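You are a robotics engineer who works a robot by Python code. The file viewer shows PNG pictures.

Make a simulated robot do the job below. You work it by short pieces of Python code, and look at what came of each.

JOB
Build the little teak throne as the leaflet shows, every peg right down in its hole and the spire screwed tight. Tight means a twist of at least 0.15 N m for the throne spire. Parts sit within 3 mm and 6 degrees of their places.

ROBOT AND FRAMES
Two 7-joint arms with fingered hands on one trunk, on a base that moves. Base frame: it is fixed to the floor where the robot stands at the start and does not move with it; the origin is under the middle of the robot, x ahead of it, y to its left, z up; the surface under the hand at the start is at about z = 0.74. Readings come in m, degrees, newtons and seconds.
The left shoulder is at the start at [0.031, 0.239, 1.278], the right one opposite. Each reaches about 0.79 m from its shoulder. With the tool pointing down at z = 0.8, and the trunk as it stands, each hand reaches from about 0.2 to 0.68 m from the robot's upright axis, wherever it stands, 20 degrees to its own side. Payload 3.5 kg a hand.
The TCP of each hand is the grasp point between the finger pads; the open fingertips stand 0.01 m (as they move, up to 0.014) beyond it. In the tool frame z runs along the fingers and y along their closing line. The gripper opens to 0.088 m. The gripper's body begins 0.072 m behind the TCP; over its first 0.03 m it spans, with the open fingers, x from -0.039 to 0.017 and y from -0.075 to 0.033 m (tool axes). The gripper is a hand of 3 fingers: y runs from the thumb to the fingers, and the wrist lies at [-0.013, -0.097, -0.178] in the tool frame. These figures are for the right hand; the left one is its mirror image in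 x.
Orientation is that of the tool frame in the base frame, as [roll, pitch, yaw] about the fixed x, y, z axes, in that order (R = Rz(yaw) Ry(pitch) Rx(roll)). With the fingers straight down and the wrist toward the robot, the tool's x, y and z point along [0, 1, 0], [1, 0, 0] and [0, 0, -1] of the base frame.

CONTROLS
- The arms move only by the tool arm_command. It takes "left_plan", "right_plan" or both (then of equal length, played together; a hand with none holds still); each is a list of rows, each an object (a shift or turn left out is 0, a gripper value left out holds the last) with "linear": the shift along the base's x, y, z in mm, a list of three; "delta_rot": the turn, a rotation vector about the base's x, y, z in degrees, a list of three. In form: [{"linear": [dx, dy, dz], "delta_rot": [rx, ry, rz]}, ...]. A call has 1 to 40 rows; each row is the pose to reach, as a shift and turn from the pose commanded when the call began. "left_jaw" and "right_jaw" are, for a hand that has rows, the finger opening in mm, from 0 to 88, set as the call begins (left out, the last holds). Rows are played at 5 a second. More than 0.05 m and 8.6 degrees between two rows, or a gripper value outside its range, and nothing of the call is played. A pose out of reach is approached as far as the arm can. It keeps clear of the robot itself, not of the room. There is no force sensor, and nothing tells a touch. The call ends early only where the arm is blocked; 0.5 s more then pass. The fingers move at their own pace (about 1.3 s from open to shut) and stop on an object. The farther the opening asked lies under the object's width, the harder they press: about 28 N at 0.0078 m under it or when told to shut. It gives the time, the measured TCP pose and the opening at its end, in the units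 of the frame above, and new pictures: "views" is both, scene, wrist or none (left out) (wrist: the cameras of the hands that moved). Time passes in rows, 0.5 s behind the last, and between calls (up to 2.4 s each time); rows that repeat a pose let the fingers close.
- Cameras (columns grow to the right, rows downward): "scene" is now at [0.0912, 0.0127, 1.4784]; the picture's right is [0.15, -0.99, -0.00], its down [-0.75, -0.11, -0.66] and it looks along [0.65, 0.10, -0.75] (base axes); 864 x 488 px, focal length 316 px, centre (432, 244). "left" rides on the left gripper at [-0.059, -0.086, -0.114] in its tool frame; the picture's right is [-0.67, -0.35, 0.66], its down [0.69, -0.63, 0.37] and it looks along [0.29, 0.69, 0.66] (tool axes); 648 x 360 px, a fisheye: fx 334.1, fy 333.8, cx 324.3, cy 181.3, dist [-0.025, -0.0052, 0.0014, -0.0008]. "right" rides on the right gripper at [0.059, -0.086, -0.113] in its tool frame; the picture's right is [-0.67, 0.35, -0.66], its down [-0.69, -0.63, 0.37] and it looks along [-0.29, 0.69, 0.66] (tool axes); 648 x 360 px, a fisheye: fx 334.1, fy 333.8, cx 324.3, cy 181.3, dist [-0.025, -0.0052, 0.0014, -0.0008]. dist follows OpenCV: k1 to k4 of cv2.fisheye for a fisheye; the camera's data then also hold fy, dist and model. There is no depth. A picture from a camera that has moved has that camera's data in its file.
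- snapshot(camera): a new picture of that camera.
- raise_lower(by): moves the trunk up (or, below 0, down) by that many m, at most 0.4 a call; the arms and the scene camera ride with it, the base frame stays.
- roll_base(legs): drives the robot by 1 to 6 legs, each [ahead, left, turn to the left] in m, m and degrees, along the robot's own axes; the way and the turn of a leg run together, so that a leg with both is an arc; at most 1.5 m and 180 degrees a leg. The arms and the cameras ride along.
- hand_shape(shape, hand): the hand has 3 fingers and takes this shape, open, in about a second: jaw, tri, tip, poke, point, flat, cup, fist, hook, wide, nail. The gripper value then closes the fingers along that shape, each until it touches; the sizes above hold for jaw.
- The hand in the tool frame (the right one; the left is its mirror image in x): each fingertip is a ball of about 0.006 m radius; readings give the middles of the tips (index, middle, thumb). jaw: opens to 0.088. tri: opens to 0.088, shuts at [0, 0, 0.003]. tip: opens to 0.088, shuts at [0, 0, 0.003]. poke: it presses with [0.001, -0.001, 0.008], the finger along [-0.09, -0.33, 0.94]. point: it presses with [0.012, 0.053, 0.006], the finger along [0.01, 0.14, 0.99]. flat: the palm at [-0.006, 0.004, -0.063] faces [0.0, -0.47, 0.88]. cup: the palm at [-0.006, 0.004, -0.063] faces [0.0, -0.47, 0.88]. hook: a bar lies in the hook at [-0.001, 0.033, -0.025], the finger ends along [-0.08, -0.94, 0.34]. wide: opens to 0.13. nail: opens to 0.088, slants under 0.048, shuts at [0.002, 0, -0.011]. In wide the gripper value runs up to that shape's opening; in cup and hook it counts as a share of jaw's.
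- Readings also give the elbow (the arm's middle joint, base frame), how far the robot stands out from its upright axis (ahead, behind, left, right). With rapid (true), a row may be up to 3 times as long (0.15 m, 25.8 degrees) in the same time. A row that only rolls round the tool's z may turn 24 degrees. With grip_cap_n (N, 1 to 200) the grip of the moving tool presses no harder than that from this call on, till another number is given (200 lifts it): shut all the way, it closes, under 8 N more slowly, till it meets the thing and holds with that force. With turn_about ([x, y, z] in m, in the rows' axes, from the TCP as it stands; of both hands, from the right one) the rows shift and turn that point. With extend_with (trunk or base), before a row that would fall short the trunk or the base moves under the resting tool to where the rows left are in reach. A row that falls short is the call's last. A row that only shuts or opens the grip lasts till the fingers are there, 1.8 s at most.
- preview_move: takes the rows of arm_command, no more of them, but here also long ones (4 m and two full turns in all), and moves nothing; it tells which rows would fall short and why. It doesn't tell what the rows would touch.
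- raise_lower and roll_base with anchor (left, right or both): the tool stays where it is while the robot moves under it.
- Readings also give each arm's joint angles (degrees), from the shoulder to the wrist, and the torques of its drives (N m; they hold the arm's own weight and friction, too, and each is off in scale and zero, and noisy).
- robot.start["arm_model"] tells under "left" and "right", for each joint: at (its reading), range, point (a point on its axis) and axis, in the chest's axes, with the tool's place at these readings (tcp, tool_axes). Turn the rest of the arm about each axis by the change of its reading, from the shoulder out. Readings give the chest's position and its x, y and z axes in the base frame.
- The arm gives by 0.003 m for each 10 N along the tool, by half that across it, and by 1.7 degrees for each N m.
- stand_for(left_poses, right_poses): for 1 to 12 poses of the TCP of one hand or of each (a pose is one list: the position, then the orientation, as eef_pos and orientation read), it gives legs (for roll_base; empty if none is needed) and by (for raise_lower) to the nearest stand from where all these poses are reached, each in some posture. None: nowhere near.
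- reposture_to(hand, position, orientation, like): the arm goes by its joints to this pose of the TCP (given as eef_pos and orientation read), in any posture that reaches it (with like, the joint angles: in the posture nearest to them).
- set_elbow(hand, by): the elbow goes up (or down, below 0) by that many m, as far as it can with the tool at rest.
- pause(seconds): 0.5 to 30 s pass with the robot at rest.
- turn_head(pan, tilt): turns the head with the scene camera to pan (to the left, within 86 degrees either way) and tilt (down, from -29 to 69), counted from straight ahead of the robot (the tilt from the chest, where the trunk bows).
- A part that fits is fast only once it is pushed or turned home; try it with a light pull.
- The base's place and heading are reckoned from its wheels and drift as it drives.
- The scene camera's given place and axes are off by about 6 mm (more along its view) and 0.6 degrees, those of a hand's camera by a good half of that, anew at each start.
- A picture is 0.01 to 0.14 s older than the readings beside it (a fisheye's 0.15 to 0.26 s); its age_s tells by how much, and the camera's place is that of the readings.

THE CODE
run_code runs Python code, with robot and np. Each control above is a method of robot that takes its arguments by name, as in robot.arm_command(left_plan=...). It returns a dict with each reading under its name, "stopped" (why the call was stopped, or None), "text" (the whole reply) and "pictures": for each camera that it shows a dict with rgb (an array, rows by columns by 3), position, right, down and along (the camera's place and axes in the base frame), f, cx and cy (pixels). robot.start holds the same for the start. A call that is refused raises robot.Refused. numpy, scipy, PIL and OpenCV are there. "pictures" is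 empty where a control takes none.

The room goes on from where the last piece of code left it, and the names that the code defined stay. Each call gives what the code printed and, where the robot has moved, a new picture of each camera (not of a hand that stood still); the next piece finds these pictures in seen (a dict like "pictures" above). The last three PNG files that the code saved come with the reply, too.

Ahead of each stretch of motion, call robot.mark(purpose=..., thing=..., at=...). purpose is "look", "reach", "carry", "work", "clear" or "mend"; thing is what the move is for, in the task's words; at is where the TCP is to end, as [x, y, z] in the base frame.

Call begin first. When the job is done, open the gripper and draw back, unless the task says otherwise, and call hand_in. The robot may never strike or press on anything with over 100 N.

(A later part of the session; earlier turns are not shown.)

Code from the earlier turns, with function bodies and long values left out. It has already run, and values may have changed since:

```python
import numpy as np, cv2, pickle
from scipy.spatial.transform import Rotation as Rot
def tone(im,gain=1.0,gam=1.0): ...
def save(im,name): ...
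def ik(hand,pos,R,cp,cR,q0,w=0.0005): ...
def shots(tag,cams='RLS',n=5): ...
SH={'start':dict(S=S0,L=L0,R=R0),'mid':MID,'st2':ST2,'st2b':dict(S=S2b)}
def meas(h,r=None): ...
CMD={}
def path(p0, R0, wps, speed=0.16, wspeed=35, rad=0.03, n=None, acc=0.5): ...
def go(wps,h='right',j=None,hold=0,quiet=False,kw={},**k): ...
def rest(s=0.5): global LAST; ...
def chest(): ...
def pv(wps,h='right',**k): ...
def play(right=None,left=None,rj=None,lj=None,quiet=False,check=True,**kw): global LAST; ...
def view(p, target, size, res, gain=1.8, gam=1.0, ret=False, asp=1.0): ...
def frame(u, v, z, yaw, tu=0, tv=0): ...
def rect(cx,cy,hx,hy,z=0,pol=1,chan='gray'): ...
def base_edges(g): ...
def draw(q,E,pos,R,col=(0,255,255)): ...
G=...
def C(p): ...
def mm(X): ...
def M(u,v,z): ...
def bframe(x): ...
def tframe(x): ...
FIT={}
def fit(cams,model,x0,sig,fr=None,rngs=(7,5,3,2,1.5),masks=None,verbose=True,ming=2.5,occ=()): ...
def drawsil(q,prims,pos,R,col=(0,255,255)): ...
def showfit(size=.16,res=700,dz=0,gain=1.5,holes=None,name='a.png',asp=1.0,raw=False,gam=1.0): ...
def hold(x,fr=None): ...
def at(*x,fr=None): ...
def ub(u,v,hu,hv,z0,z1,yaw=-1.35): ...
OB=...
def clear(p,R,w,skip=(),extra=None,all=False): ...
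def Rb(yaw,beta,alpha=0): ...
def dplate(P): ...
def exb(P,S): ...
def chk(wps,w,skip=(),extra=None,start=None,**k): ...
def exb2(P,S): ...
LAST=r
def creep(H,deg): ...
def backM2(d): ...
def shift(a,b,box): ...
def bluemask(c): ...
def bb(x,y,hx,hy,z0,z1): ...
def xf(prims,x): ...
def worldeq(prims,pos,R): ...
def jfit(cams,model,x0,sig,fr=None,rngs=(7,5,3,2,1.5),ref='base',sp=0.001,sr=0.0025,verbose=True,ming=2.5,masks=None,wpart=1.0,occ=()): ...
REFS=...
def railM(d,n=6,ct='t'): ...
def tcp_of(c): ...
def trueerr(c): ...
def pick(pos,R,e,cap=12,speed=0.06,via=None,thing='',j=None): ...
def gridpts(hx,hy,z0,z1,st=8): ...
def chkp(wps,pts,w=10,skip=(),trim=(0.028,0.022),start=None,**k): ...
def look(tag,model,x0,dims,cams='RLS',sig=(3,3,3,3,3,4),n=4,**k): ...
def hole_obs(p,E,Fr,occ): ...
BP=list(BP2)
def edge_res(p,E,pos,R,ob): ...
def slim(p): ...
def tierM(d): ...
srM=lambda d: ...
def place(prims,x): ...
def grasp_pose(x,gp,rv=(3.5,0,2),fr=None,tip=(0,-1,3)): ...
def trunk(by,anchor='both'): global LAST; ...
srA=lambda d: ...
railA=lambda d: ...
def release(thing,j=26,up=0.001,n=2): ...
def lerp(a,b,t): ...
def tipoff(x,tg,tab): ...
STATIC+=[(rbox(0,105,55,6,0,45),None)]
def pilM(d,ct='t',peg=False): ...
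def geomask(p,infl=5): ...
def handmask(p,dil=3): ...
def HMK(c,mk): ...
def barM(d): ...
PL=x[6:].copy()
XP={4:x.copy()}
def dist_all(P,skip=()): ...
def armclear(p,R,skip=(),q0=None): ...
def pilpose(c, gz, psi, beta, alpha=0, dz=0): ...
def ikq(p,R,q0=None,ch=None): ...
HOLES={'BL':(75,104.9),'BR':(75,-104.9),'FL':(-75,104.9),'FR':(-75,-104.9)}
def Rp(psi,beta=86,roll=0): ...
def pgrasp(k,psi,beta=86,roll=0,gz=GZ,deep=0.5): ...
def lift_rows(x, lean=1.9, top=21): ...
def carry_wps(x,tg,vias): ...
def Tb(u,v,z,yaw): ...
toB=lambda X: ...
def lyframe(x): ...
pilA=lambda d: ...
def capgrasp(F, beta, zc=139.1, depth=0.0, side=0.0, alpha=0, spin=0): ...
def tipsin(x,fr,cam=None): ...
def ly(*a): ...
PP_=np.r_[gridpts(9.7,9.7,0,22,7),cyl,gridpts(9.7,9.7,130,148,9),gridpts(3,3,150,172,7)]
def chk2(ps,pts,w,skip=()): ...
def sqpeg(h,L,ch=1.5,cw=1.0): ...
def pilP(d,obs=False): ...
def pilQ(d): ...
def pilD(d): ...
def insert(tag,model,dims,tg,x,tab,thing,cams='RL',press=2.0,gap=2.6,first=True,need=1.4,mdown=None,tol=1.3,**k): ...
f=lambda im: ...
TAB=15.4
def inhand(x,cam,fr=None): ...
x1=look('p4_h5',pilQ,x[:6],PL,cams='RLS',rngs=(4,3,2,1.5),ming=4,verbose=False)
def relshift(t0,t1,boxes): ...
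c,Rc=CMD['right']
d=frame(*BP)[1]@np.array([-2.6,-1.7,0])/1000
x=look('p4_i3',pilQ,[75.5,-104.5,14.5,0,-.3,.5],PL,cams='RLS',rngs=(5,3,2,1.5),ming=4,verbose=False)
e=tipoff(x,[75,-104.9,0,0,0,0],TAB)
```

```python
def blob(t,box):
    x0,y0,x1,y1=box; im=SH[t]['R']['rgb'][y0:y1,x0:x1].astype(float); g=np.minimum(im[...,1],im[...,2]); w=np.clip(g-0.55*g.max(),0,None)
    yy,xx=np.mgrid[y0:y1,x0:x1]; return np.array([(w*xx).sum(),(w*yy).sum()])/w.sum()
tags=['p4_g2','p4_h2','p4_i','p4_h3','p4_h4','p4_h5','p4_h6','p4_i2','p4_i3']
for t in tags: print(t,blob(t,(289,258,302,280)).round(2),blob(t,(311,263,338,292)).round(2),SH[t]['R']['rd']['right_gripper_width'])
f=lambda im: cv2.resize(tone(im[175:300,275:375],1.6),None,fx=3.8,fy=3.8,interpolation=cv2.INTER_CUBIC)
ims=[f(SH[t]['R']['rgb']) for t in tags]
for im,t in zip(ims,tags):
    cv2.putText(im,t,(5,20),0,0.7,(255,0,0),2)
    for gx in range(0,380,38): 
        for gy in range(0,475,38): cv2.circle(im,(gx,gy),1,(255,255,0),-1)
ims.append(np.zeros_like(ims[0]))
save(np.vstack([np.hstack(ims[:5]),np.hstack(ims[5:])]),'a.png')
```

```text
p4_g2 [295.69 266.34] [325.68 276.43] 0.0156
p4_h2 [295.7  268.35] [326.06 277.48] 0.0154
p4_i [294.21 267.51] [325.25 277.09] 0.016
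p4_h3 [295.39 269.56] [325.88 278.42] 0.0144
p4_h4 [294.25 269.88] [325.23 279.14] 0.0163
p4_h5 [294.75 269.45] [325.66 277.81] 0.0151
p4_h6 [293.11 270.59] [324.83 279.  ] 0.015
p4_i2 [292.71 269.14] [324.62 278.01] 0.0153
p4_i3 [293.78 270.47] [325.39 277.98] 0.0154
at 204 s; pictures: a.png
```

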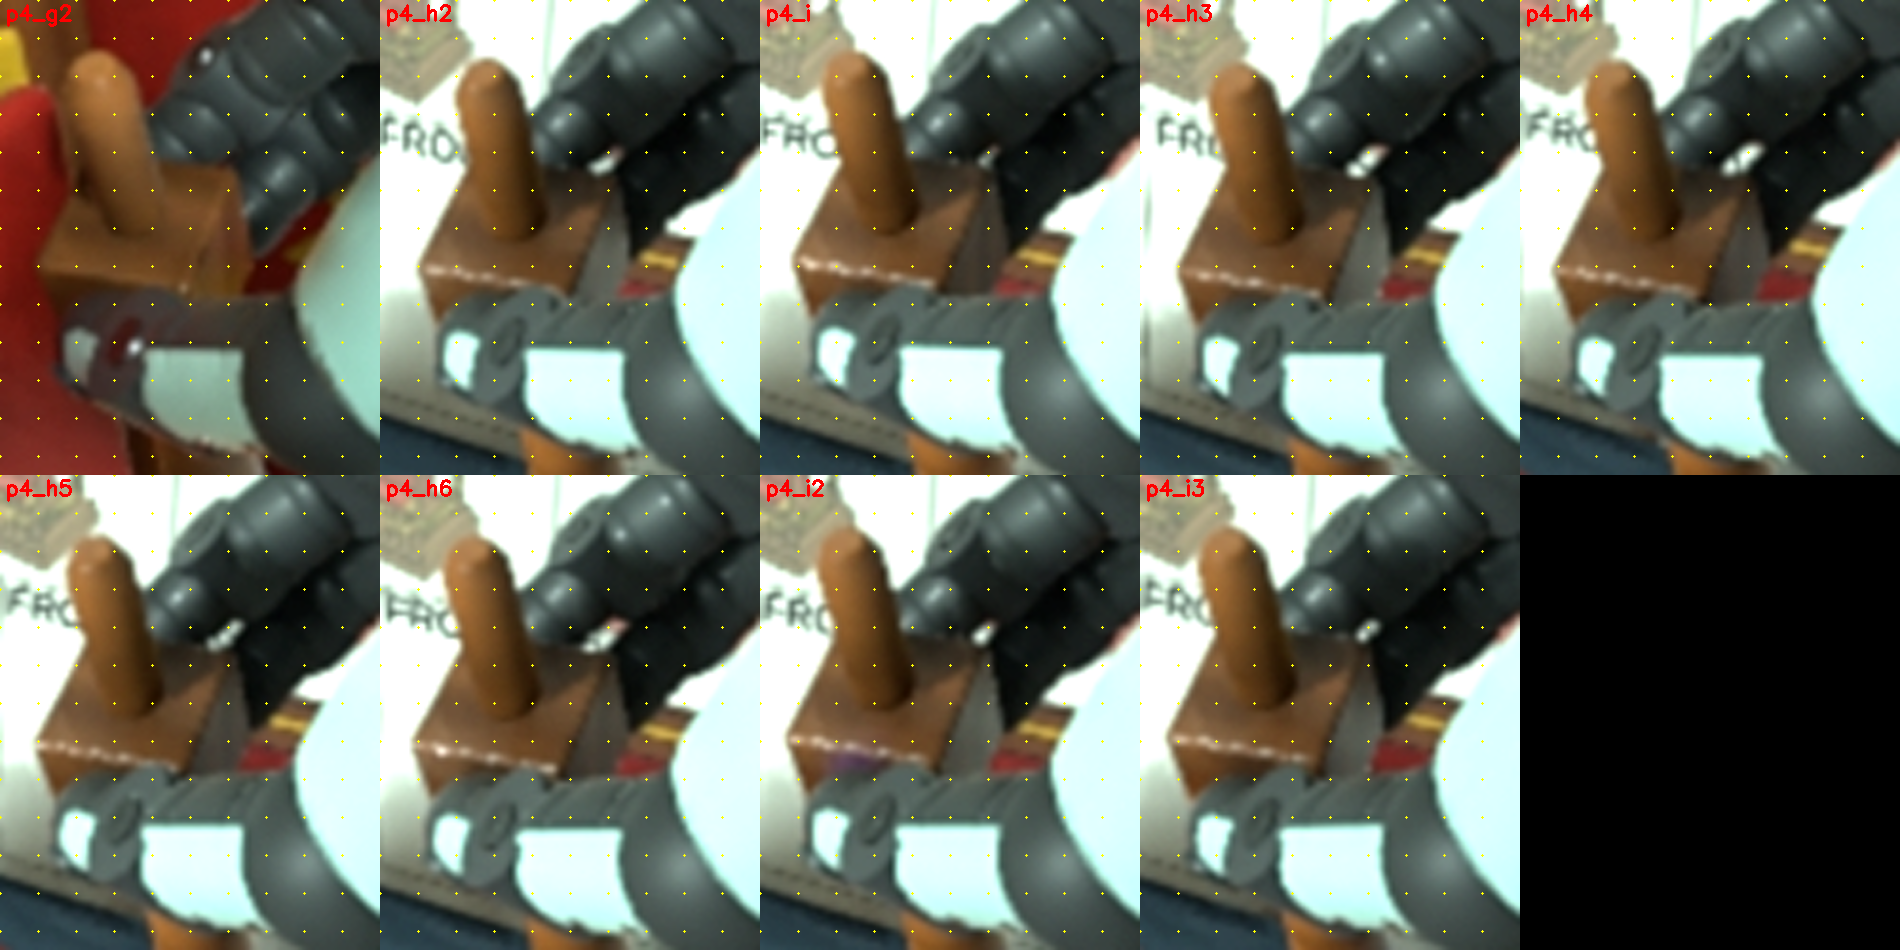

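```python
LP=15.6
def tiltR(d,th): 
    a=np.array([-d[1],d[0],0.]); return Rot.from_rotvec(a*th,degrees=True).as_matrix()   # top leans toward d, th degrees per axis
def pegx(h,d,th,off,pl,yaw=0,L=None):
    # h: hole (x,y,z); tip centre off (along d, per axis) from the hole's middle; pl: height of the end face's plane over the hole's middle
    L=LP if L is None else L
    R=tiltR(d,th)@Rot.from_euler('z',yaw,degrees=True).as_matrix(); n=R[:,2]; o=np.array(d,float)*off; tip=np.array([h[0]+o[0],h[1]+o[1],h[2]+pl-(n[:2]@o)/n[2]]); f=tip+n*L
    e_=Rot.from_matrix(R).as_euler('xyz',degrees=True); return [*f,e_[2],e_[0],e_[1]]
def pegstate(x,h,L=None):
    L=LP if L is None else L
    R=Rot.from_euler('z',x[3],degrees=True).as_matrix()@Rot.from_euler('xy',x[4:6],degrees=True).as_matrix(); n=R[:,2]; t=np.array(x[:3])-n*L-np.array(h)
    return dict(tip=t[:2].round(2).tolist(),plane=round(float(t@n/n[2]),2),lean=np.degrees(np.arcsin(n[:2])).round(1).tolist(),yaw=round(float(x[3]),1))
HB=(75,-104.9,0); d=(-1,-1)
xf_=x.copy(); xf_[0]-=3.8; xf_[1]-=2.4; xf_[4]-=np.degrees(2.4/139); xf_[5]+=np.degrees(3.8/139); xf_[2]=15.6; xf_[3]=0; hold(xf_)
seq=[(1.0,1.0,-0.1),(3,1.2,-0.25),(5.5,1.6,-0.3),(7.5,2.5,-0.3),(8,3.6,-0.1),(8,3.8,0.3),(8,3.8,0.6)]
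rw=[at(*pegx(HB,d,*s)) for s in seq]
chk2(rw[-2:],PP_,17,skip=['base'])
robot.mark(purpose="mend",thing="pillar",at=at(75,-104.9,0,0)[0].tolist())
play(right=rw)
x=look('p4_t',pilQ,pegx(HB,d,7,0.5,0.5),PL,cams='RLS',rngs=(6,4,3,2,1.5),ming=4,verbose=False); print(x[:6].round(2),pegstate(x,HB),inhand(x,FIT['cams'][0])); trueerr(FIT['cams'][0])
showfit(size=.09,res=600,dz=10,gain=2,holes=(base_edges(G),*frame(*BP)),asp=1.0,raw=True)
```

```text
part in tool [-111.8    0.9   85.7] [  0.9 -53.9  -1.7]
[533.6 -68.5 930.6] [('railR', 94.9)] [('railR', 1.3), ('table', 38.3)]
[533.6 -68.5 930.9] [('railR', 95.2)] [('railR', 1.3), ('table', 38.6)]
right at [534.6 -69.3 933.4] err uvz [ 1.  -0.8  2.5] rot [-0.2  0.1  0.3] w 0.0149 q [3, 53, -14, 121, 34, -29, 98] elb [ 0.258 -0.466  0.981]
[  70.56 -108.55   15.96   -1.23    9.7    -8.73] {'tip': [-2.05, -1.07], 'plane': 1.27, 'lean': [-8.8, -9.5], 'yaw': -1.2} (array([-109.2,    1. ,   87.9]), array([ -0.51, -52.32,  -1.56]))
true tcp - cmd [ 2.2 -0.7 -0. ] [-0.03  0.29  0.21]
at 206 s; pictures: scene, right, a.png
```

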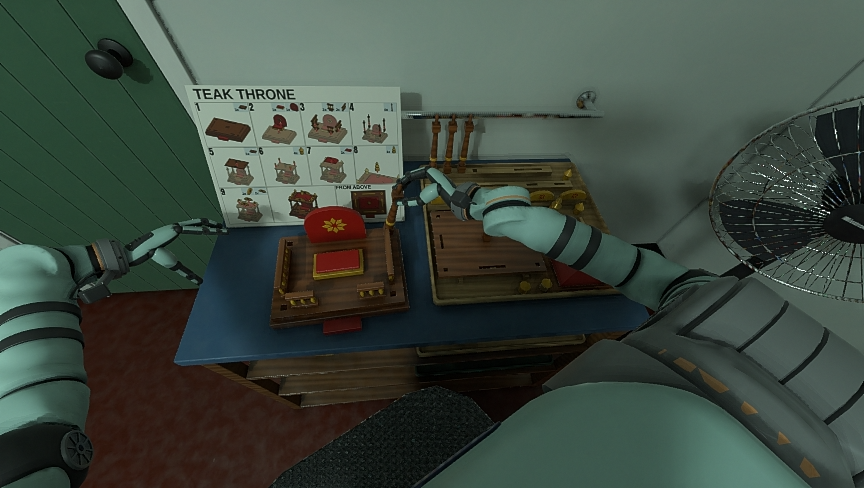

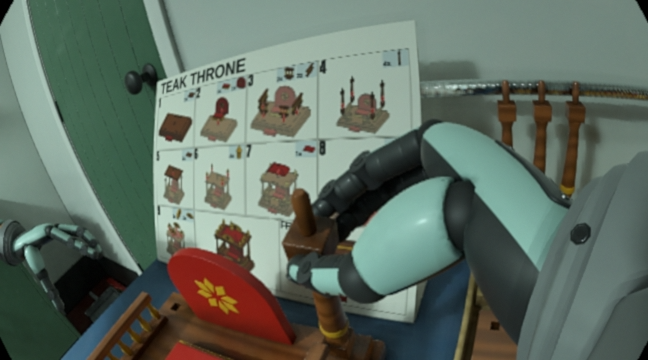

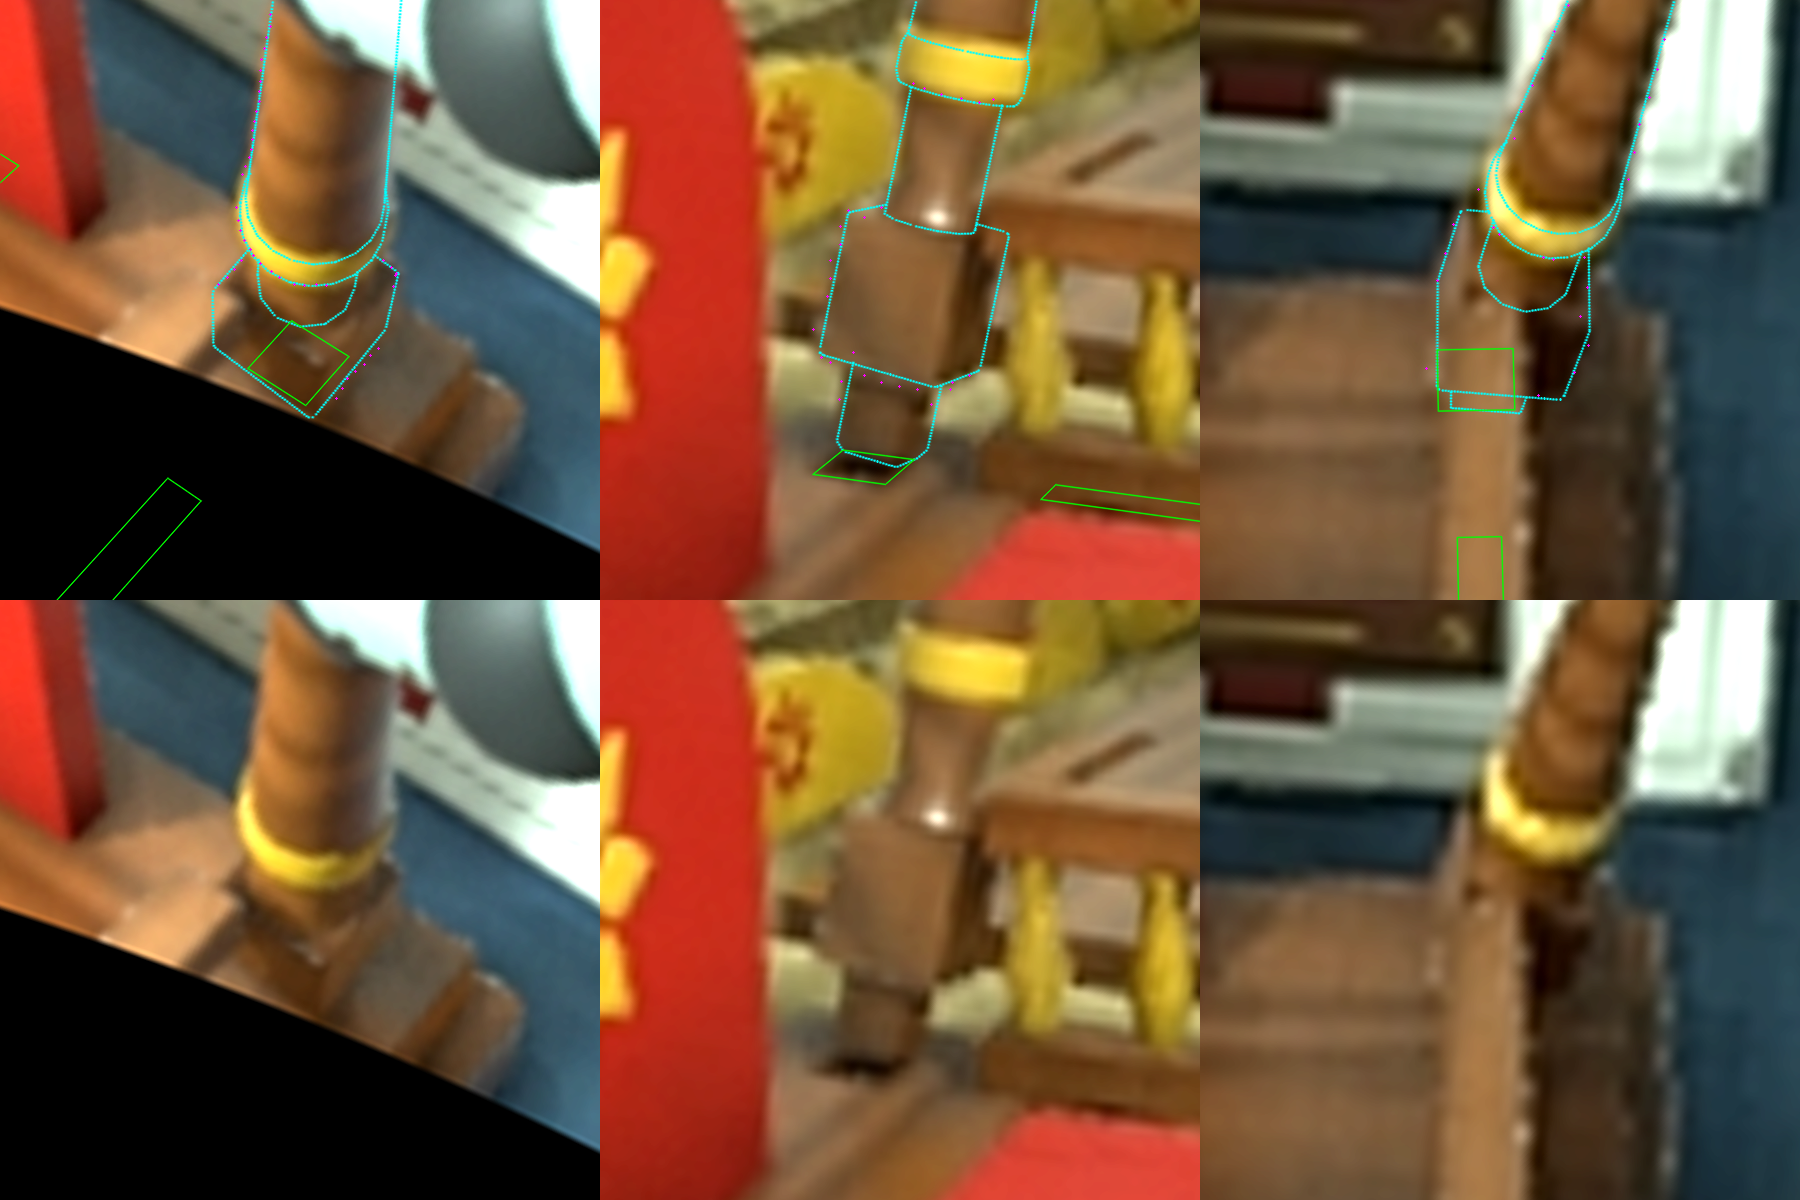

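```python
seq=[(7.8,3.0,-0.3),(7.2,2.3,-1.5),(6,1.8,-2.8),(4.4,1.3,-4)]
play(right=[at(*pegx(HB,d,*s)) for s in seq])
x=look('p4_t2',pilQ,pegx(HB,d,5,0.5,-2),PL,cams='RLS',rngs=(6,4,3,2,1.5),ming=4,verbose=False); print(x[:6].round(2),pegstate(x,HB),inhand(x,FIT['cams'][0])); trueerr(FIT['cams'][0])
showfit(size=.09,res=600,dz=10,gain=2,holes=(base_edges(G),*frame(*BP)),asp=1.0,raw=True)
```

```text
right at [545.6 -55.9 929.7] err uvz [ 0.4 -0.1  0.1] rot [-0.2 -0.1  0. ] w 0.0154 q [9, 55, -17, 120, 39, -37, 101] elb [ 0.284 -0.456  0.988]
[  73.24 -106.2    11.48    0.36    5.32   -4.84] {'tip': [-0.46, 0.15], 'plane': -3.98, 'lean': [-4.8, -5.4], 'yaw': 0.4} (array([-110. ,   -0.3,   87.2]), array([  0.57, -52.82,  -2.23]))
true tcp - cmd [ 2.2 -0.7 -0.4] [-0.13  0.1   0.21]
at 208 s; pictures: scene, right, a.png
```

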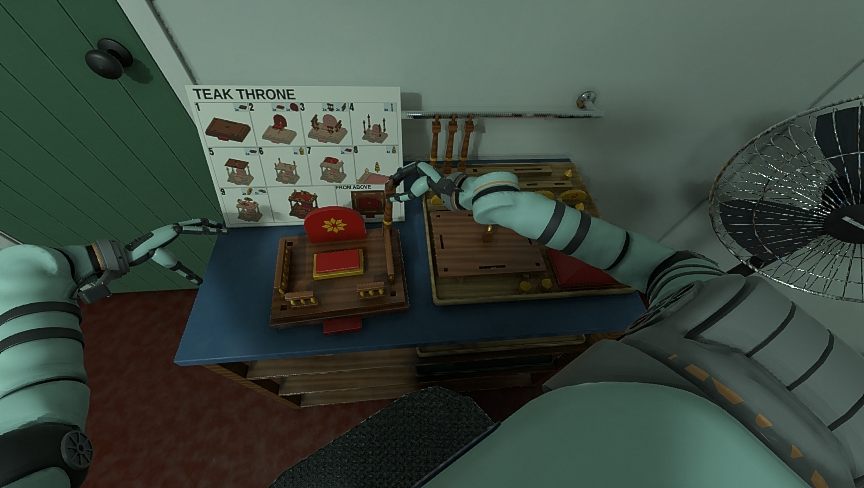

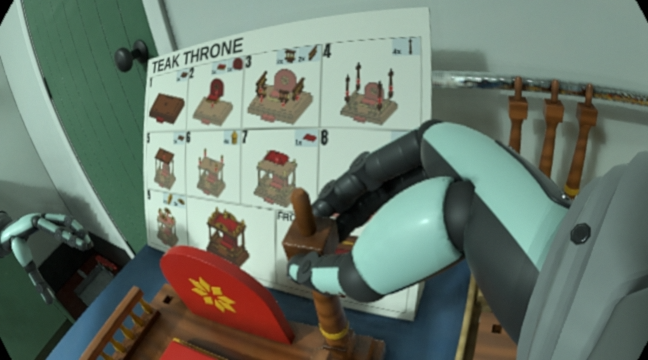

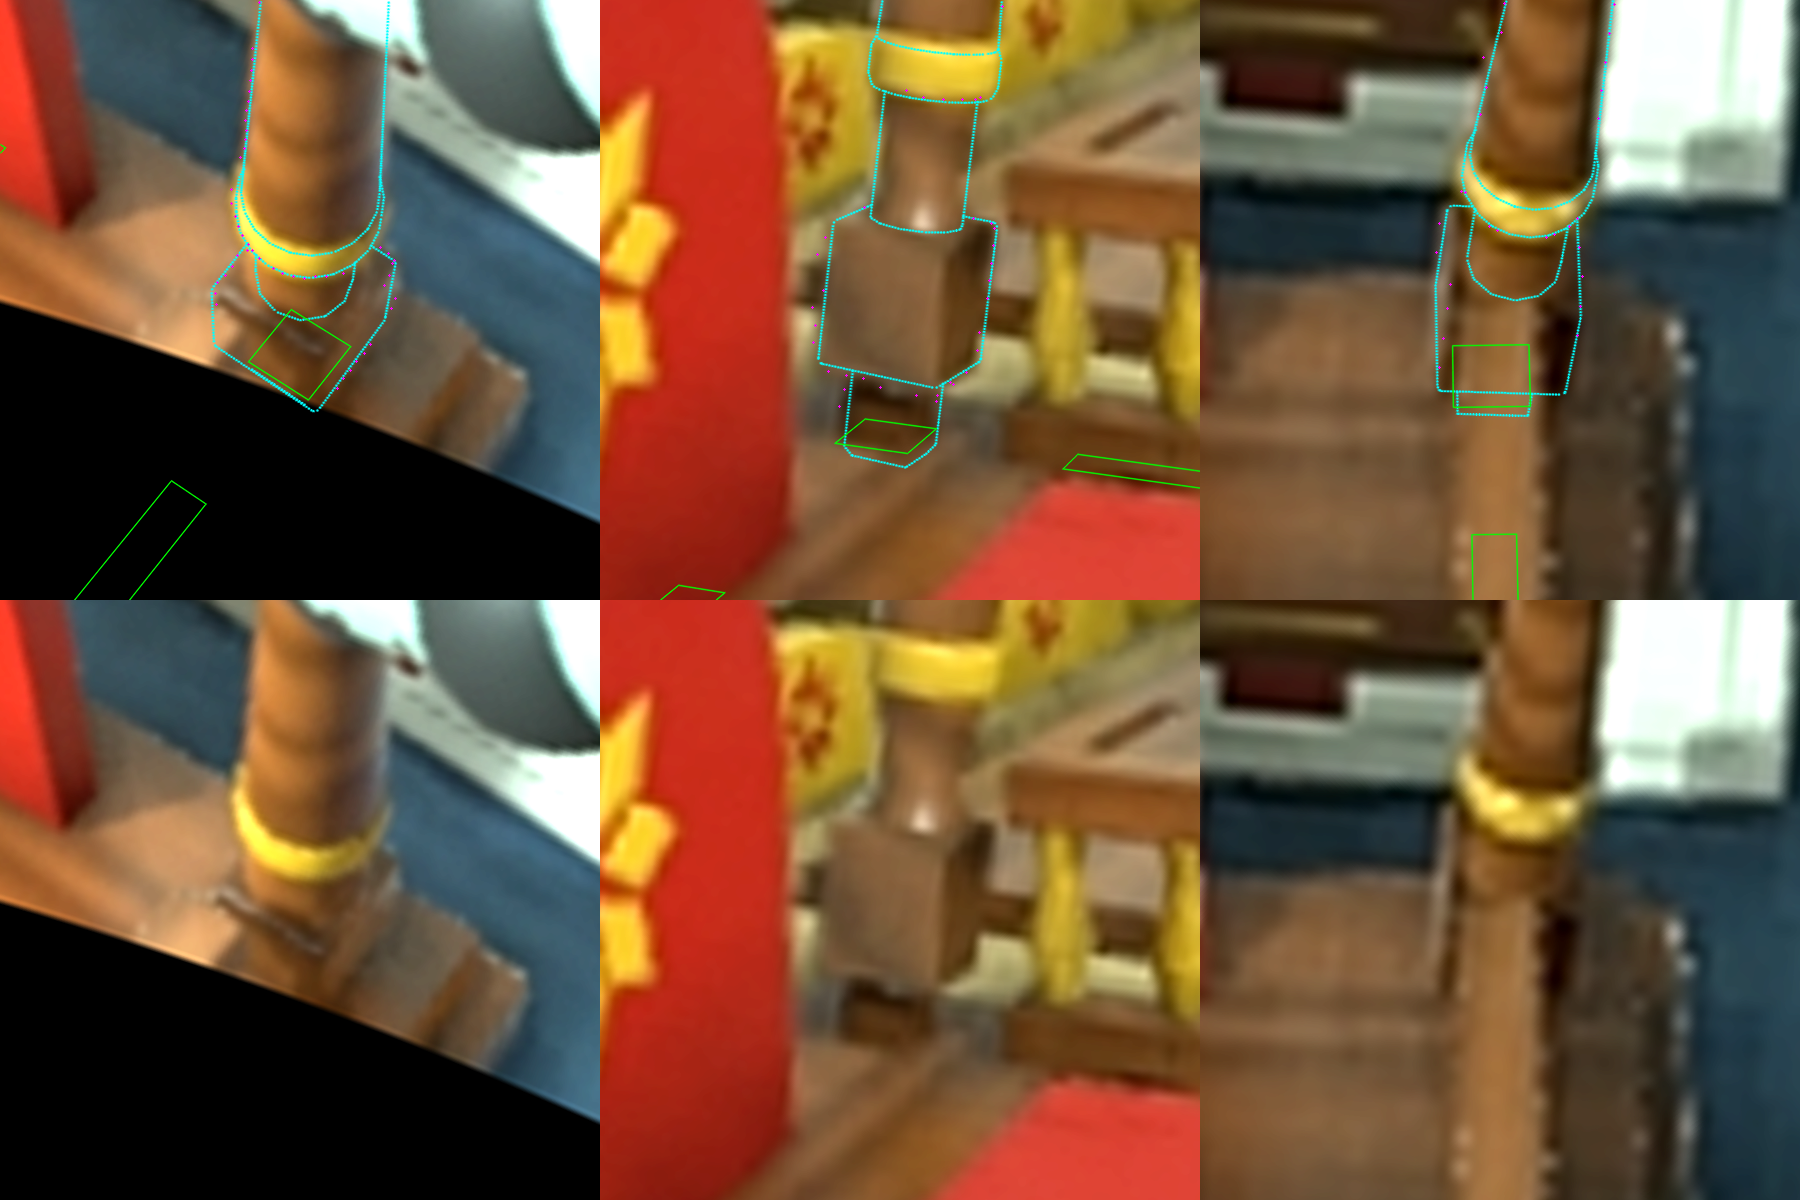

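```python
hold(x)
robot.mark(purpose="work",thing="pillar",at=at(75,-104.9,0,0)[0].tolist())
seq=[(3.8,0.2,-4.6),(2.2,0.1,-6),(0.8,0,-8.5),(0,0,-12),(0,0,-15.3),(0,0,-16.8)]
play(right=[at(*pegx(HB,d,*s)) for s in seq])
x=look('p4_d',pilD,[75,-104.9,0.5],PL,cams='RLS',rngs=(5,3,2,1.5),ming=4,verbose=False); print(x[:6].round(2),inhand(x,FIT['cams'][0])); trueerr(FIT['cams'][0])
showfit(size=.09,res=600,dz=10,gain=2,holes=(base_edges(G),*frame(*BP)),asp=1.0,raw=True)
```

```text
part in tool [-111.     1.6   86.7] [  0.8 -52.9  -2.4]
right at [558.5 -41.4 919.5] err uvz [ 0.6 -0.7  1.2] rot [-0.1  0.2 -0.1] w 0.0148 q [18, 55, -22, 117, 44, -47, 105] elb [ 0.316 -0.439  0.996]
[ 7.4300e+01 -1.0454e+02  1.8600e+00  5.6000e-01  8.0000e-02  3.4000e-01] (array([-1.084e+02, -1.000e-01,  8.530e+01]), array([  1.14, -52.91,  -2.97]))
true tcp - cmd [ 1.7 -0.3  0.1] [ 0.06  0.3  -0.11]
at 210 s; pictures: scene, right, a.png
```

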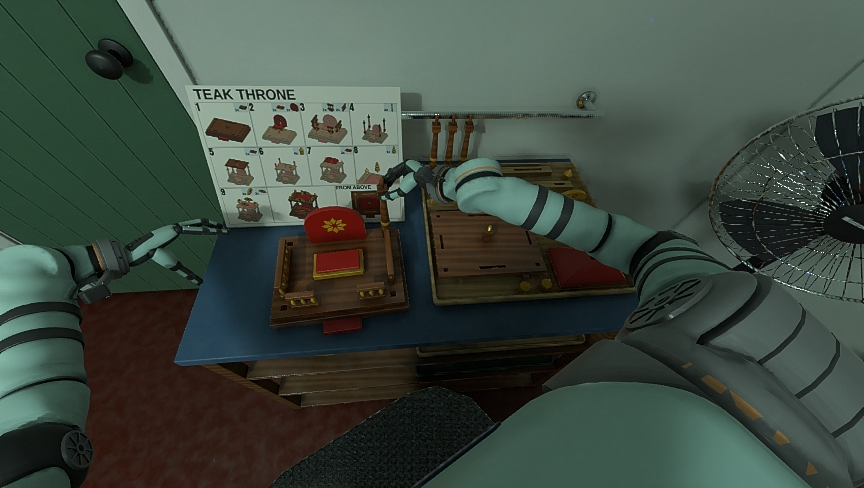

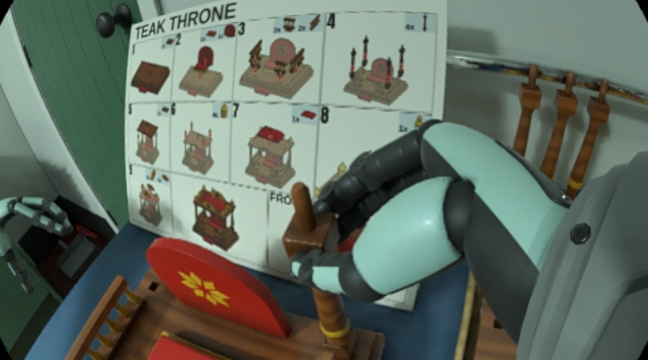

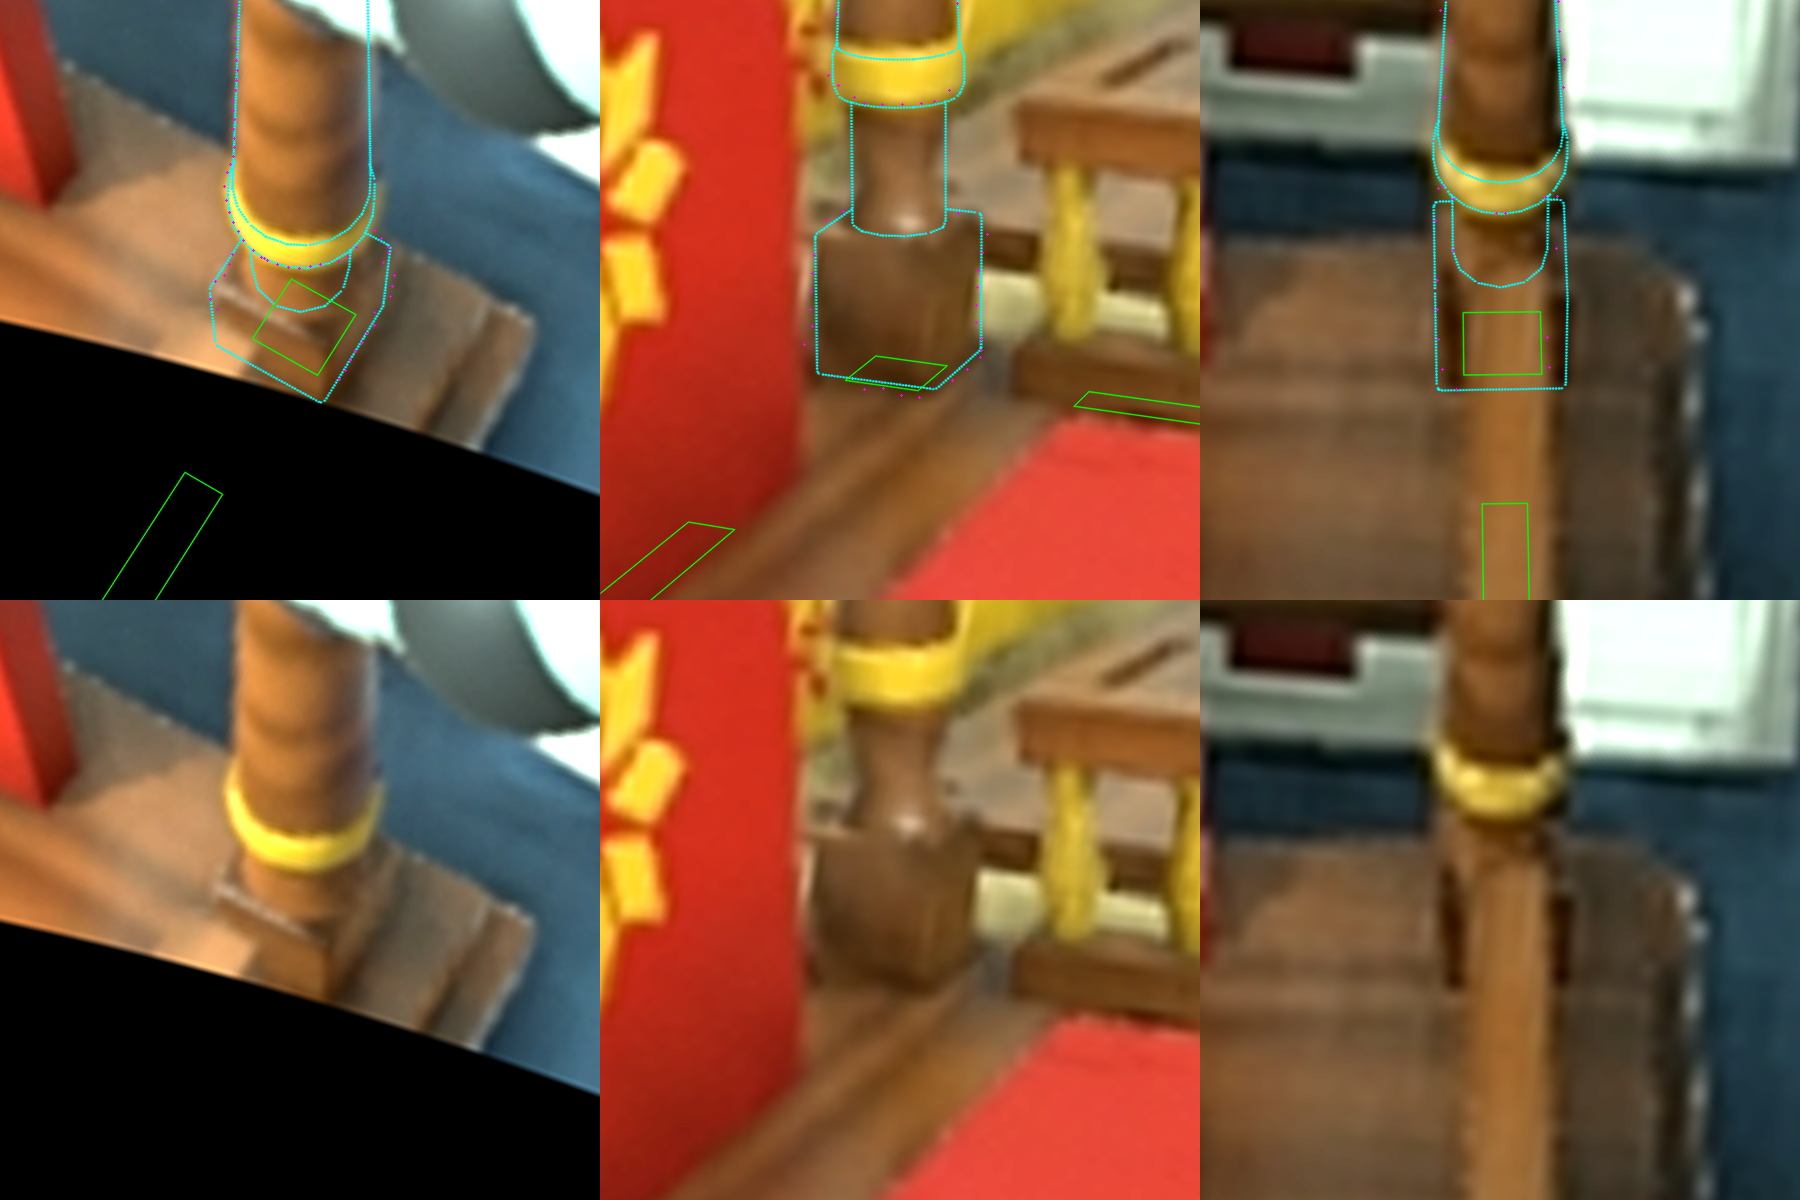

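```python
ZS=1.8   # my model's foot level when seated
def addpillar(name,hx,hy):
    STATIC.extend(place([v for v in pilM(PL,'a') if v[1] is not None],[hx,hy,ZS,0,0,0]))
    OB['P'+name]=bb(hx,hy,9.8,9.8,0,150); OB['G'+name]=bb(hx,hy,4,4,150,174)
def rackOB(k):
    u_,v_,z_=XP[k][:3]
    OB['pil%d'%k]=ub(u_,v_,9.7,9.7,755,z_+50); OB['sh%d'%k]=ub(u_,v_,7.5,7.5,z_+50,z_+131); OB['cap%d'%k]=ub(u_,v_,9.65,9.65,z_+130.5,z_+147.8); OB['peg%d'%k]=ub(u_,v_,3.5,3.5,z_+147,z_+172)
for k in (1,2,3): rackOB(k); XP[k][3:6]=[-1.4,0,0]
def rgrasp(k,beta=55,phi=6,depth=-1.5,side=0,zc=139.3):
    return capgrasp(tframe(XP[k]),beta,zc=zc,depth=depth,side=side,spin=-90+phi)
for beta in (50,55,62):
  for phi in (0,5,10):
    for depth in (0,-2):
        p,R=rgrasp(3,beta,phi,depth); pos,Rq=tframe(XP[3])
        tp=[(Rq.T@(p+R@np.array(t)/1000-pos)*1000).round(1).tolist() for t in ((5.2,14.5,3.4),(-9,14.5,3.2),(0,-14.5,2.3))]
        print(beta,phi,depth,[(a,float(b)) for a,b in clear(p,R,23,skip=['pil3','sh3','cap3','peg3'],all=True)[:3]],tp)
p,R=rgrasp(3); print(ikq(p,R,q0=[30,0,40,70,30,30,30]),ikq(p,R))
p,R=rgrasp(1); print(ikq(p,R,q0=[30,0,40,70,30,30,30]),ikq(p,R))
for hn in ('BL','FL','FR'):
  for sp in (0,-90):
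    for z in (0,60):
        p,R=capgrasp(bframe([*HOLES[hn],z,0,0,0]),55,spin=sp); print(hn,sp,z,ikq(p,R,q0=[19,58,-21,119,49,-46,104]),ikq(p,R,q0=[30,0,40,70,30,30,30])[:2])
```

```text
50 0 0 [('cap2', -2.4), ('peg2', 4.1), ('bar', 5.1)] [[4.6, -14.5, 144.5], [-4.7, -14.5, 133.7], [0.4, 14.5, 141.2]]
50 0 -2 [('cap2', -1.6), ('peg2', 5.5), ('bar', 6.6)] [[2.6, -14.5, 144.5], [-6.7, -14.5, 133.7], [-1.6, 14.5, 141.2]]
50 5 0 [('cap2', -0.9), ('bar', 3.5), ('peg2', 6.4)] [[5.8, -14.0, 144.5], [-3.4, -14.9, 133.7], [-0.9, 14.5, 141.2]]
50 5 -2 [('cap2', 0.1), ('bar', 5.2), ('peg2', 8.0)] [[3.8, -14.2, 144.5], [-5.4, -15.0, 133.7], [-2.9, 14.3, 141.2]]
50 10 0 [('cap2', 0.8), ('bar', 1.8), ('peg2', 8.8)] [[7.0, -13.5, 144.5], [-2.1, -15.1, 133.7], [-2.1, 14.3, 141.2]]
50 10 -2 [('cap2', 1.8), ('bar', 3.4), ('peg2', 10.1)] [[5.1, -13.8, 144.5], [-4.1, -15.4, 133.7], [-4.1, 14.0, 141.2]]
55 0 0 [('cap2', -2.7), ('peg2', 4.8), ('bar', 5.5)] [[4.1, -14.5, 144.8], [-4.2, -14.5, 133.3], [0.2, 14.5, 141.2]]
55 0 -2 [('cap2', -1.6), ('peg2', 6.2), ('bar', 7.0)] [[2.1, -14.5, 144.8], [-6.2, -14.5, 133.3], [-1.8, 14.5, 141.2]]
55 5 0 [('cap2', -0.7), ('bar', 4.2), ('peg2', 7.2)] [[5.4, -14.1, 144.8], [-2.9, -14.8, 133.3], [-1.0, 14.5, 141.2]]
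55 5 -2 [('cap2', 0.4), ('bar', 5.7), ('peg2', 8.6)] [[3.4, -14.3, 144.8], [-4.9, -15.0, 133.3], [-3.0, 14.3, 141.2]]
55 10 0 [('cap2', 1.1), ('bar', 2.7), ('peg2', 9.3)] [[6.6, -13.6, 144.8], [-1.6, -15.0, 133.3], [-2.3, 14.3, 141.2]]
55 10 -2 [('cap2', 2.2), ('bar', 4.3), ('peg2', 10.7)] [[4.6, -13.9, 144.8], [-3.6, -15.4, 133.3], [-4.3, 14.0, 141.2]]
62 0 0 [('cap2', -2.7), ('peg2', 5.7), ('bar', 5.8)] [[3.4, -14.5, 145.3], [-3.4, -14.5, 132.9], [0.0, 14.5, 141.2]]
62 0 -2 [('cap2', -1.1), ('bar', 7.1), ('peg2', 7.2)] [[1.4, -14.5, 145.3], [-5.4, -14.5, 132.9], [-2.0, 14.5, 141.2]]
62 5 0 [('cap2', -0.2), ('bar', 4.9), ('peg2', 8.0)] [[4.7, -14.1, 145.3], [-2.2, -14.7, 132.9], [-1.3, 14.4, 141.2]]
62 5 -2 [('cap2', 0.8), ('bar', 6.1), ('peg2', 9.2)] [[2.7, -14.3, 145.3], [-4.1, -14.9, 132.9], [-3.3, 14.3, 141.2]]
62 10 0 [('cap2', 1.6), ('bar', 3.6), ('peg2', 10.0)] [[5.9, -13.7, 145.3], [-0.9, -14.9, 132.9], [-2.5, 14.3, 141.2]]
62 10 -2 [('cap2', 2.8), ('bar', 5.1), ('peg2', 11.4)] [[3.9, -14.0, 145.3], [-2.8, -15.2, 132.9], [-4.5, 13.9, 141.2]]
([49, -4, 51, 76, 101, 57, -90], np.float64(0.0), 'elb', [329.0, -136.0, 957.0], 'wr', [612.0, -169.0, 997.0]) ([37, 15, 17, 75, -20, -81, 145], np.float64(0.0), 'elb', [340.0, -237.0, 936.0], 'wr', [612.0, -169.0, 997.0])
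([69, -15, 79, 69, 71, 42, -74], np.float64(0.0), 'elb', [330.0, -56.0, 1024.0], 'wr', [614.0, -89.0, 997.0]) ([43, 15, 5, 67, -18, -90, 159], np.float64(0.0), 'elb', [358.0, -212.0, 955.0], 'wr', [614.0, -89.0, 997.0])
BL 0 0 ([40, 23, -34, 96, 29, -58, 110], np.float64(0.0), 'elb', [354.0, -248.0, 948.0], 'wr', [459.0, 12.0, 1012.0]) ([31, -21, 10, 95, 25, -68, 55], np.float64(0.0))
BL 0 60 ([45, 26, -33, 101, 37, -68, 115], np.float64(0.0), 'elb', [379.0, -245.0, 973.0], 'wr', [459.0, 12.0, 1072.0]) ([36, -21, 11, 101, 26, -80, 63], np.float64(0.0))
BL -90 0 ([45, -21, -13, 70, -28, -113, 170], np.float64(33.9), 'elb', [243.0, -57.0, 961.0], 'wr', [388.0, 181.0, 1028.0]) ([72, -21, -19, 28, 85, 134, -61], np.float64(0.0))
BL -90 60 ([51, -21, -13, 73, -25, -121, 170], np.float64(31.8), 'elb', [255.0, -45.0, 978.0], 'wr', [387.0, 190.0, 1079.0]) ([71, -21, -14, 42, 68, 145, -81], np.float64(0.0))
FL 0 0 ([23, 14, -41, 120, 15, -77, 119], np.float64(0.0), 'elb', [262.0, -251.0, 891.0], 'wr', [309.0, 5.0, 1012.0]) ([3, -21, -21, 118, 12, -70, 70], np.float64(0.0))
FL 0 60 ([30, 13, -38, 125, 25, -92, 124], np.float64(0.0), 'elb', [292.0, -229.0, 906.0], 'wr', [309.0, 5.0, 1072.0]) ([11, -21, -22, 124, 15, -86, 80], np.float64(0.0))
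FL -90 0 ([18, -21, -41, 96, -33, -122, 170], np.float64(49.0), 'elb', [148.0, -112.0, 905.0], 'wr', [235.0, 140.0, 1012.0]) ([37, -21, -43, 75, 46, 162, -97], np.float64(22.7))
FL -90 60 ([25, -21, -41, 99, -29, -131, 170], np.float64(49.6), 'elb', [170.0, -97.0, 914.0], 'wr', [233.0, 145.0, 1055.0]) ([37, -21, -42, 84, 40, 162, -109], np.float64(30.0))
FR 0 0 ([-5, 47, -19, 142, 29, -55, 109], np.float64(0.0), 'elb', [210.0, -465.0, 959.0], 'wr', [320.0, -205.0, 1012.0]) ([-11, 16, -4, 142, 48, -71, 75], np.float64(0.0))
FR 0 60 ([-2, 27, 0, 142, 60, -75, 87], np.float64(22.8), 'elb', [187.0, -387.0, 900.0], 'wr', [352.0, -211.0, 1055.0]) ([-2, 27, 0, 142, 60, -75, 86], np.float64(22.8))
FR -90 0 ([-2, -21, -35, 117, -47, -122, 170], np.float64(1.9), 'elb', [74.0, -155.0, 895.0], 'wr', [249.0, 40.0, 1013.0]) ([-1, -21, -35, 116, 48, 124, -94], np.float64(0.0))
FR -90 60 ([8, -21, -37, 122, -39, -138, 169], np.float64(0.0), 'elb', [111.0, -135.0, 896.0], 'wr', [250.0, 44.0, 1072.0]) ([8, -21, -37, 122, 36, 138, -115], np.float64(0.0))
at 210 s; pictures: none, as the robot has not moved
```

```python
addpillar('BR',75,-104.9)
def leave_to_rack(k,skipn,vias):
    pg,Rg=rgrasp(k,55,6,-2); c,Rc=CMD['right']
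    wps=[(c-Rc[:,2]*0.04,Rc)]+vias+[(pg-Rg[:,2]*0.06,Rg),(pg-Rg[:,2]*0.025,Rg)]
    chk(wps,24,skip=skipn); 
    q=np.array(LAST['right_joint angles']); best=(1e9,)
    for p,R in path(c,Rc,wps,n=8):
        q,ep,er,pts=ik('right',p,R,*chest(),q,w=0.001); a=armclear(p,R,q0=q)
        if a[3]<best[0]: best=(a[3],a[4],mm(p))
    print('arm',best,np.round(q))
    return wps,pg,Rg
wps,pg,Rg=leave_to_rack(3,['PBR','GBR'],[(M(620,-170,955),Rb(-35,55))])
ok=pv(wps+[(pg,Rg)],speed=0.16,wspeed=38)
if ok:
    release('pillar',j=24,up=0.0,n=2)
    robot.mark(purpose="reach",thing="pillar",at=pg.tolist())
    go(wps,speed=0.16,wspeed=38,rad=0.02)
    rest(); o=shots('p3_pre','RLS',4); cR_=C(o['R'])
    x3=fit([cR_],pilM,XP[3],[1.5,3,3,3,0.3,0.3]+[0]*12,fr=tframe,rngs=(6,4,3,2)); print((x3-XP[3])[:6].round(2))
    showfit(size=.2,res=800,dz=110,gain=1.5,raw=False,asp=1.0)
    xb=jfit([C(o[c]) for c in 'LS'],pilD,np.r_[75,-104.9,ZS,0,0,0,PL],[2,2,2,3,2,2]+[0]*12,sp=0.0015,sr=0.003,rngs=(4,3,2,1.5),ming=4,ref='base')
```

```text
min clear 10.3 cap3 at [ 751.  -254.6  920. ]
arm (93, 'GBR', array([ 751. , -254.6,  920. ])) [ 32.  29.  -1.  83.   2. -98. 161.]
17 every row is in reach
right at [ 750.9 -256.2  921. ] err uvz [-0.1 -1.6  1. ] rot [0.1 0.4 0. ] w 0.0228 q [32, 23, 6, 85, -4, -94, 154] elb [ 0.337 -0.285  0.936]
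fit [775.57, -250.47, 765.34, -0.98, 0.19, 0.03, 9.72, 22.12, 42.09, 49.18, 9.65, 9.0, 5.77, 130.46, 147.75, 9.63, 3.73, 171.71] 
 sd [0.22, 0.22, 0.6, 0.89, 0.13, 0.15, 0.0, 0.0, 0.0, 0.0, 0.0, 0.0, 0.0, 0.0, 0.0, 0.0, 0.0, 0.0] [(144, 0.21)]
[0.54 2.18 2.18 0.42 0.19 0.03]
fit [74.77, -104.58, 1.74, -0.43, 0.24, 0.25, 9.72, 22.12, 42.09, 49.18, 9.65, 9.0, 5.77, 130.46, 147.75, 9.63, 3.73, 171.71] 
 sd [0.4, 0.59, 0.32, 1.87, 0.3, 0.25, 0.0, 0.0, 0.0, 0.0, 0.0, 0.0, 0.0, 0.0, 0.0, 0.0, 0.0, 0.0]
   left [-0.4  0.7 -0.5 -1.7  0.7  1. ] (84, 0.19) [(26, 0.14), (177, 0.1), (445, 0.2)]
   scene [ 0.2 -0.2 -0.1 -0.   0.1 -0.6] (50, 0.16) [(11, 0.08), (80, 0.21), (321, 0.19)]
at 216 s; pictures: scene, right, a.png
```

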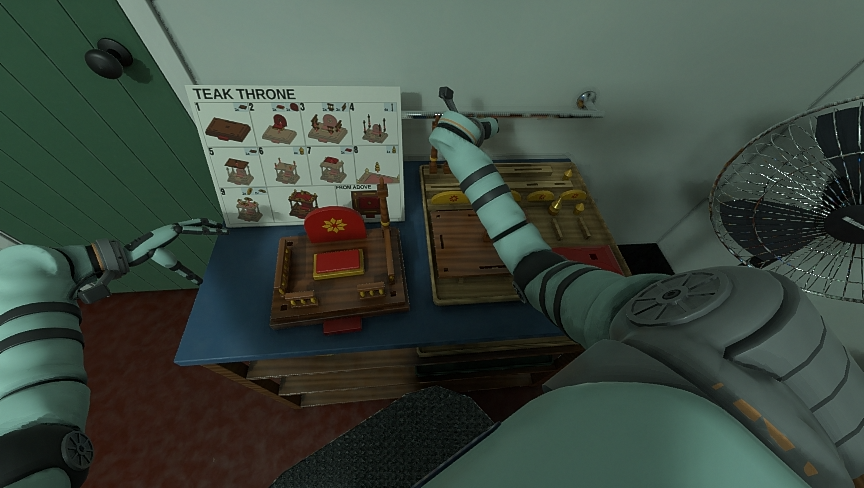

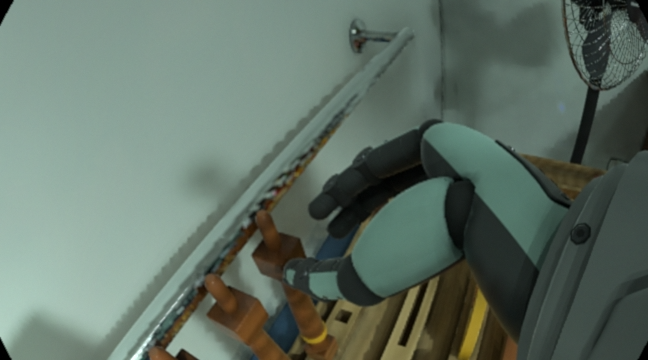

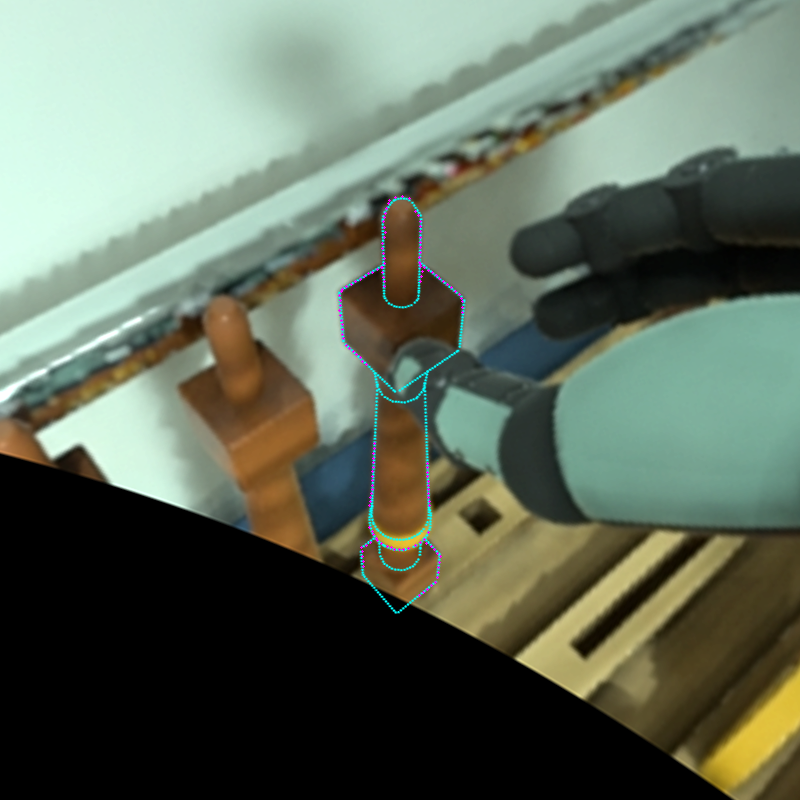

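```python
def rackref(ks,empt):
    pr=[]
    for k in ks: pr+=[(v[0]+np.array([0,0,0]),)+tuple(v[1:2]) for v in place([w for w in pilM(PL,'t') if w[1] is not None],list(XP[k][:3])+[-1.4,0,0])]
    F0=(np.zeros(3),Rot.from_euler('z',22.8,degrees=True).as_matrix())
    E=[]
    for k in empt: E+=rect(XP[k][0]/1000,XP[k][1]/1000,0.0059,0.0059,z=(XP[k][2]-ZS)/1000)
    return [('prims',pr,F0,'')]+([('holes',E,F0,'')] if E else [])
REFS['rack']=lambda: rackref([1,2,3],[4])
jfit([cR_],None,np.zeros(6),[0]*6,ref='rack',sp=0.002,sr=0.004,rngs=(5,3,2,1.5)); cc=FIT['cams'][0]; e=trueerr(cc)
v=view(cc,M(775,-230,860),0.22,900,gain=1.5,ret=True)
r_=REFS['rack'](); drawsil(v,r_[0][1],*r_[0][2]); draw(v,r_[1][1],*r_[1][2],col=(0,255,0)); save(v['rgb'],'a.png')
print('meas-cmd',mm(meas('right')[0]-CMD['right'][0]))
```

```text
right [1.6 1.3 1.  4.5 0.9 0.9]  [(314, 0.3), (12, 0.73)]
true tcp - cmd [-0.2 -2.5  0.1] [0.1  0.16 0.21]
meas-cmd [-0.2 -1.4  1.1]
at 216 s; pictures: a.png
```

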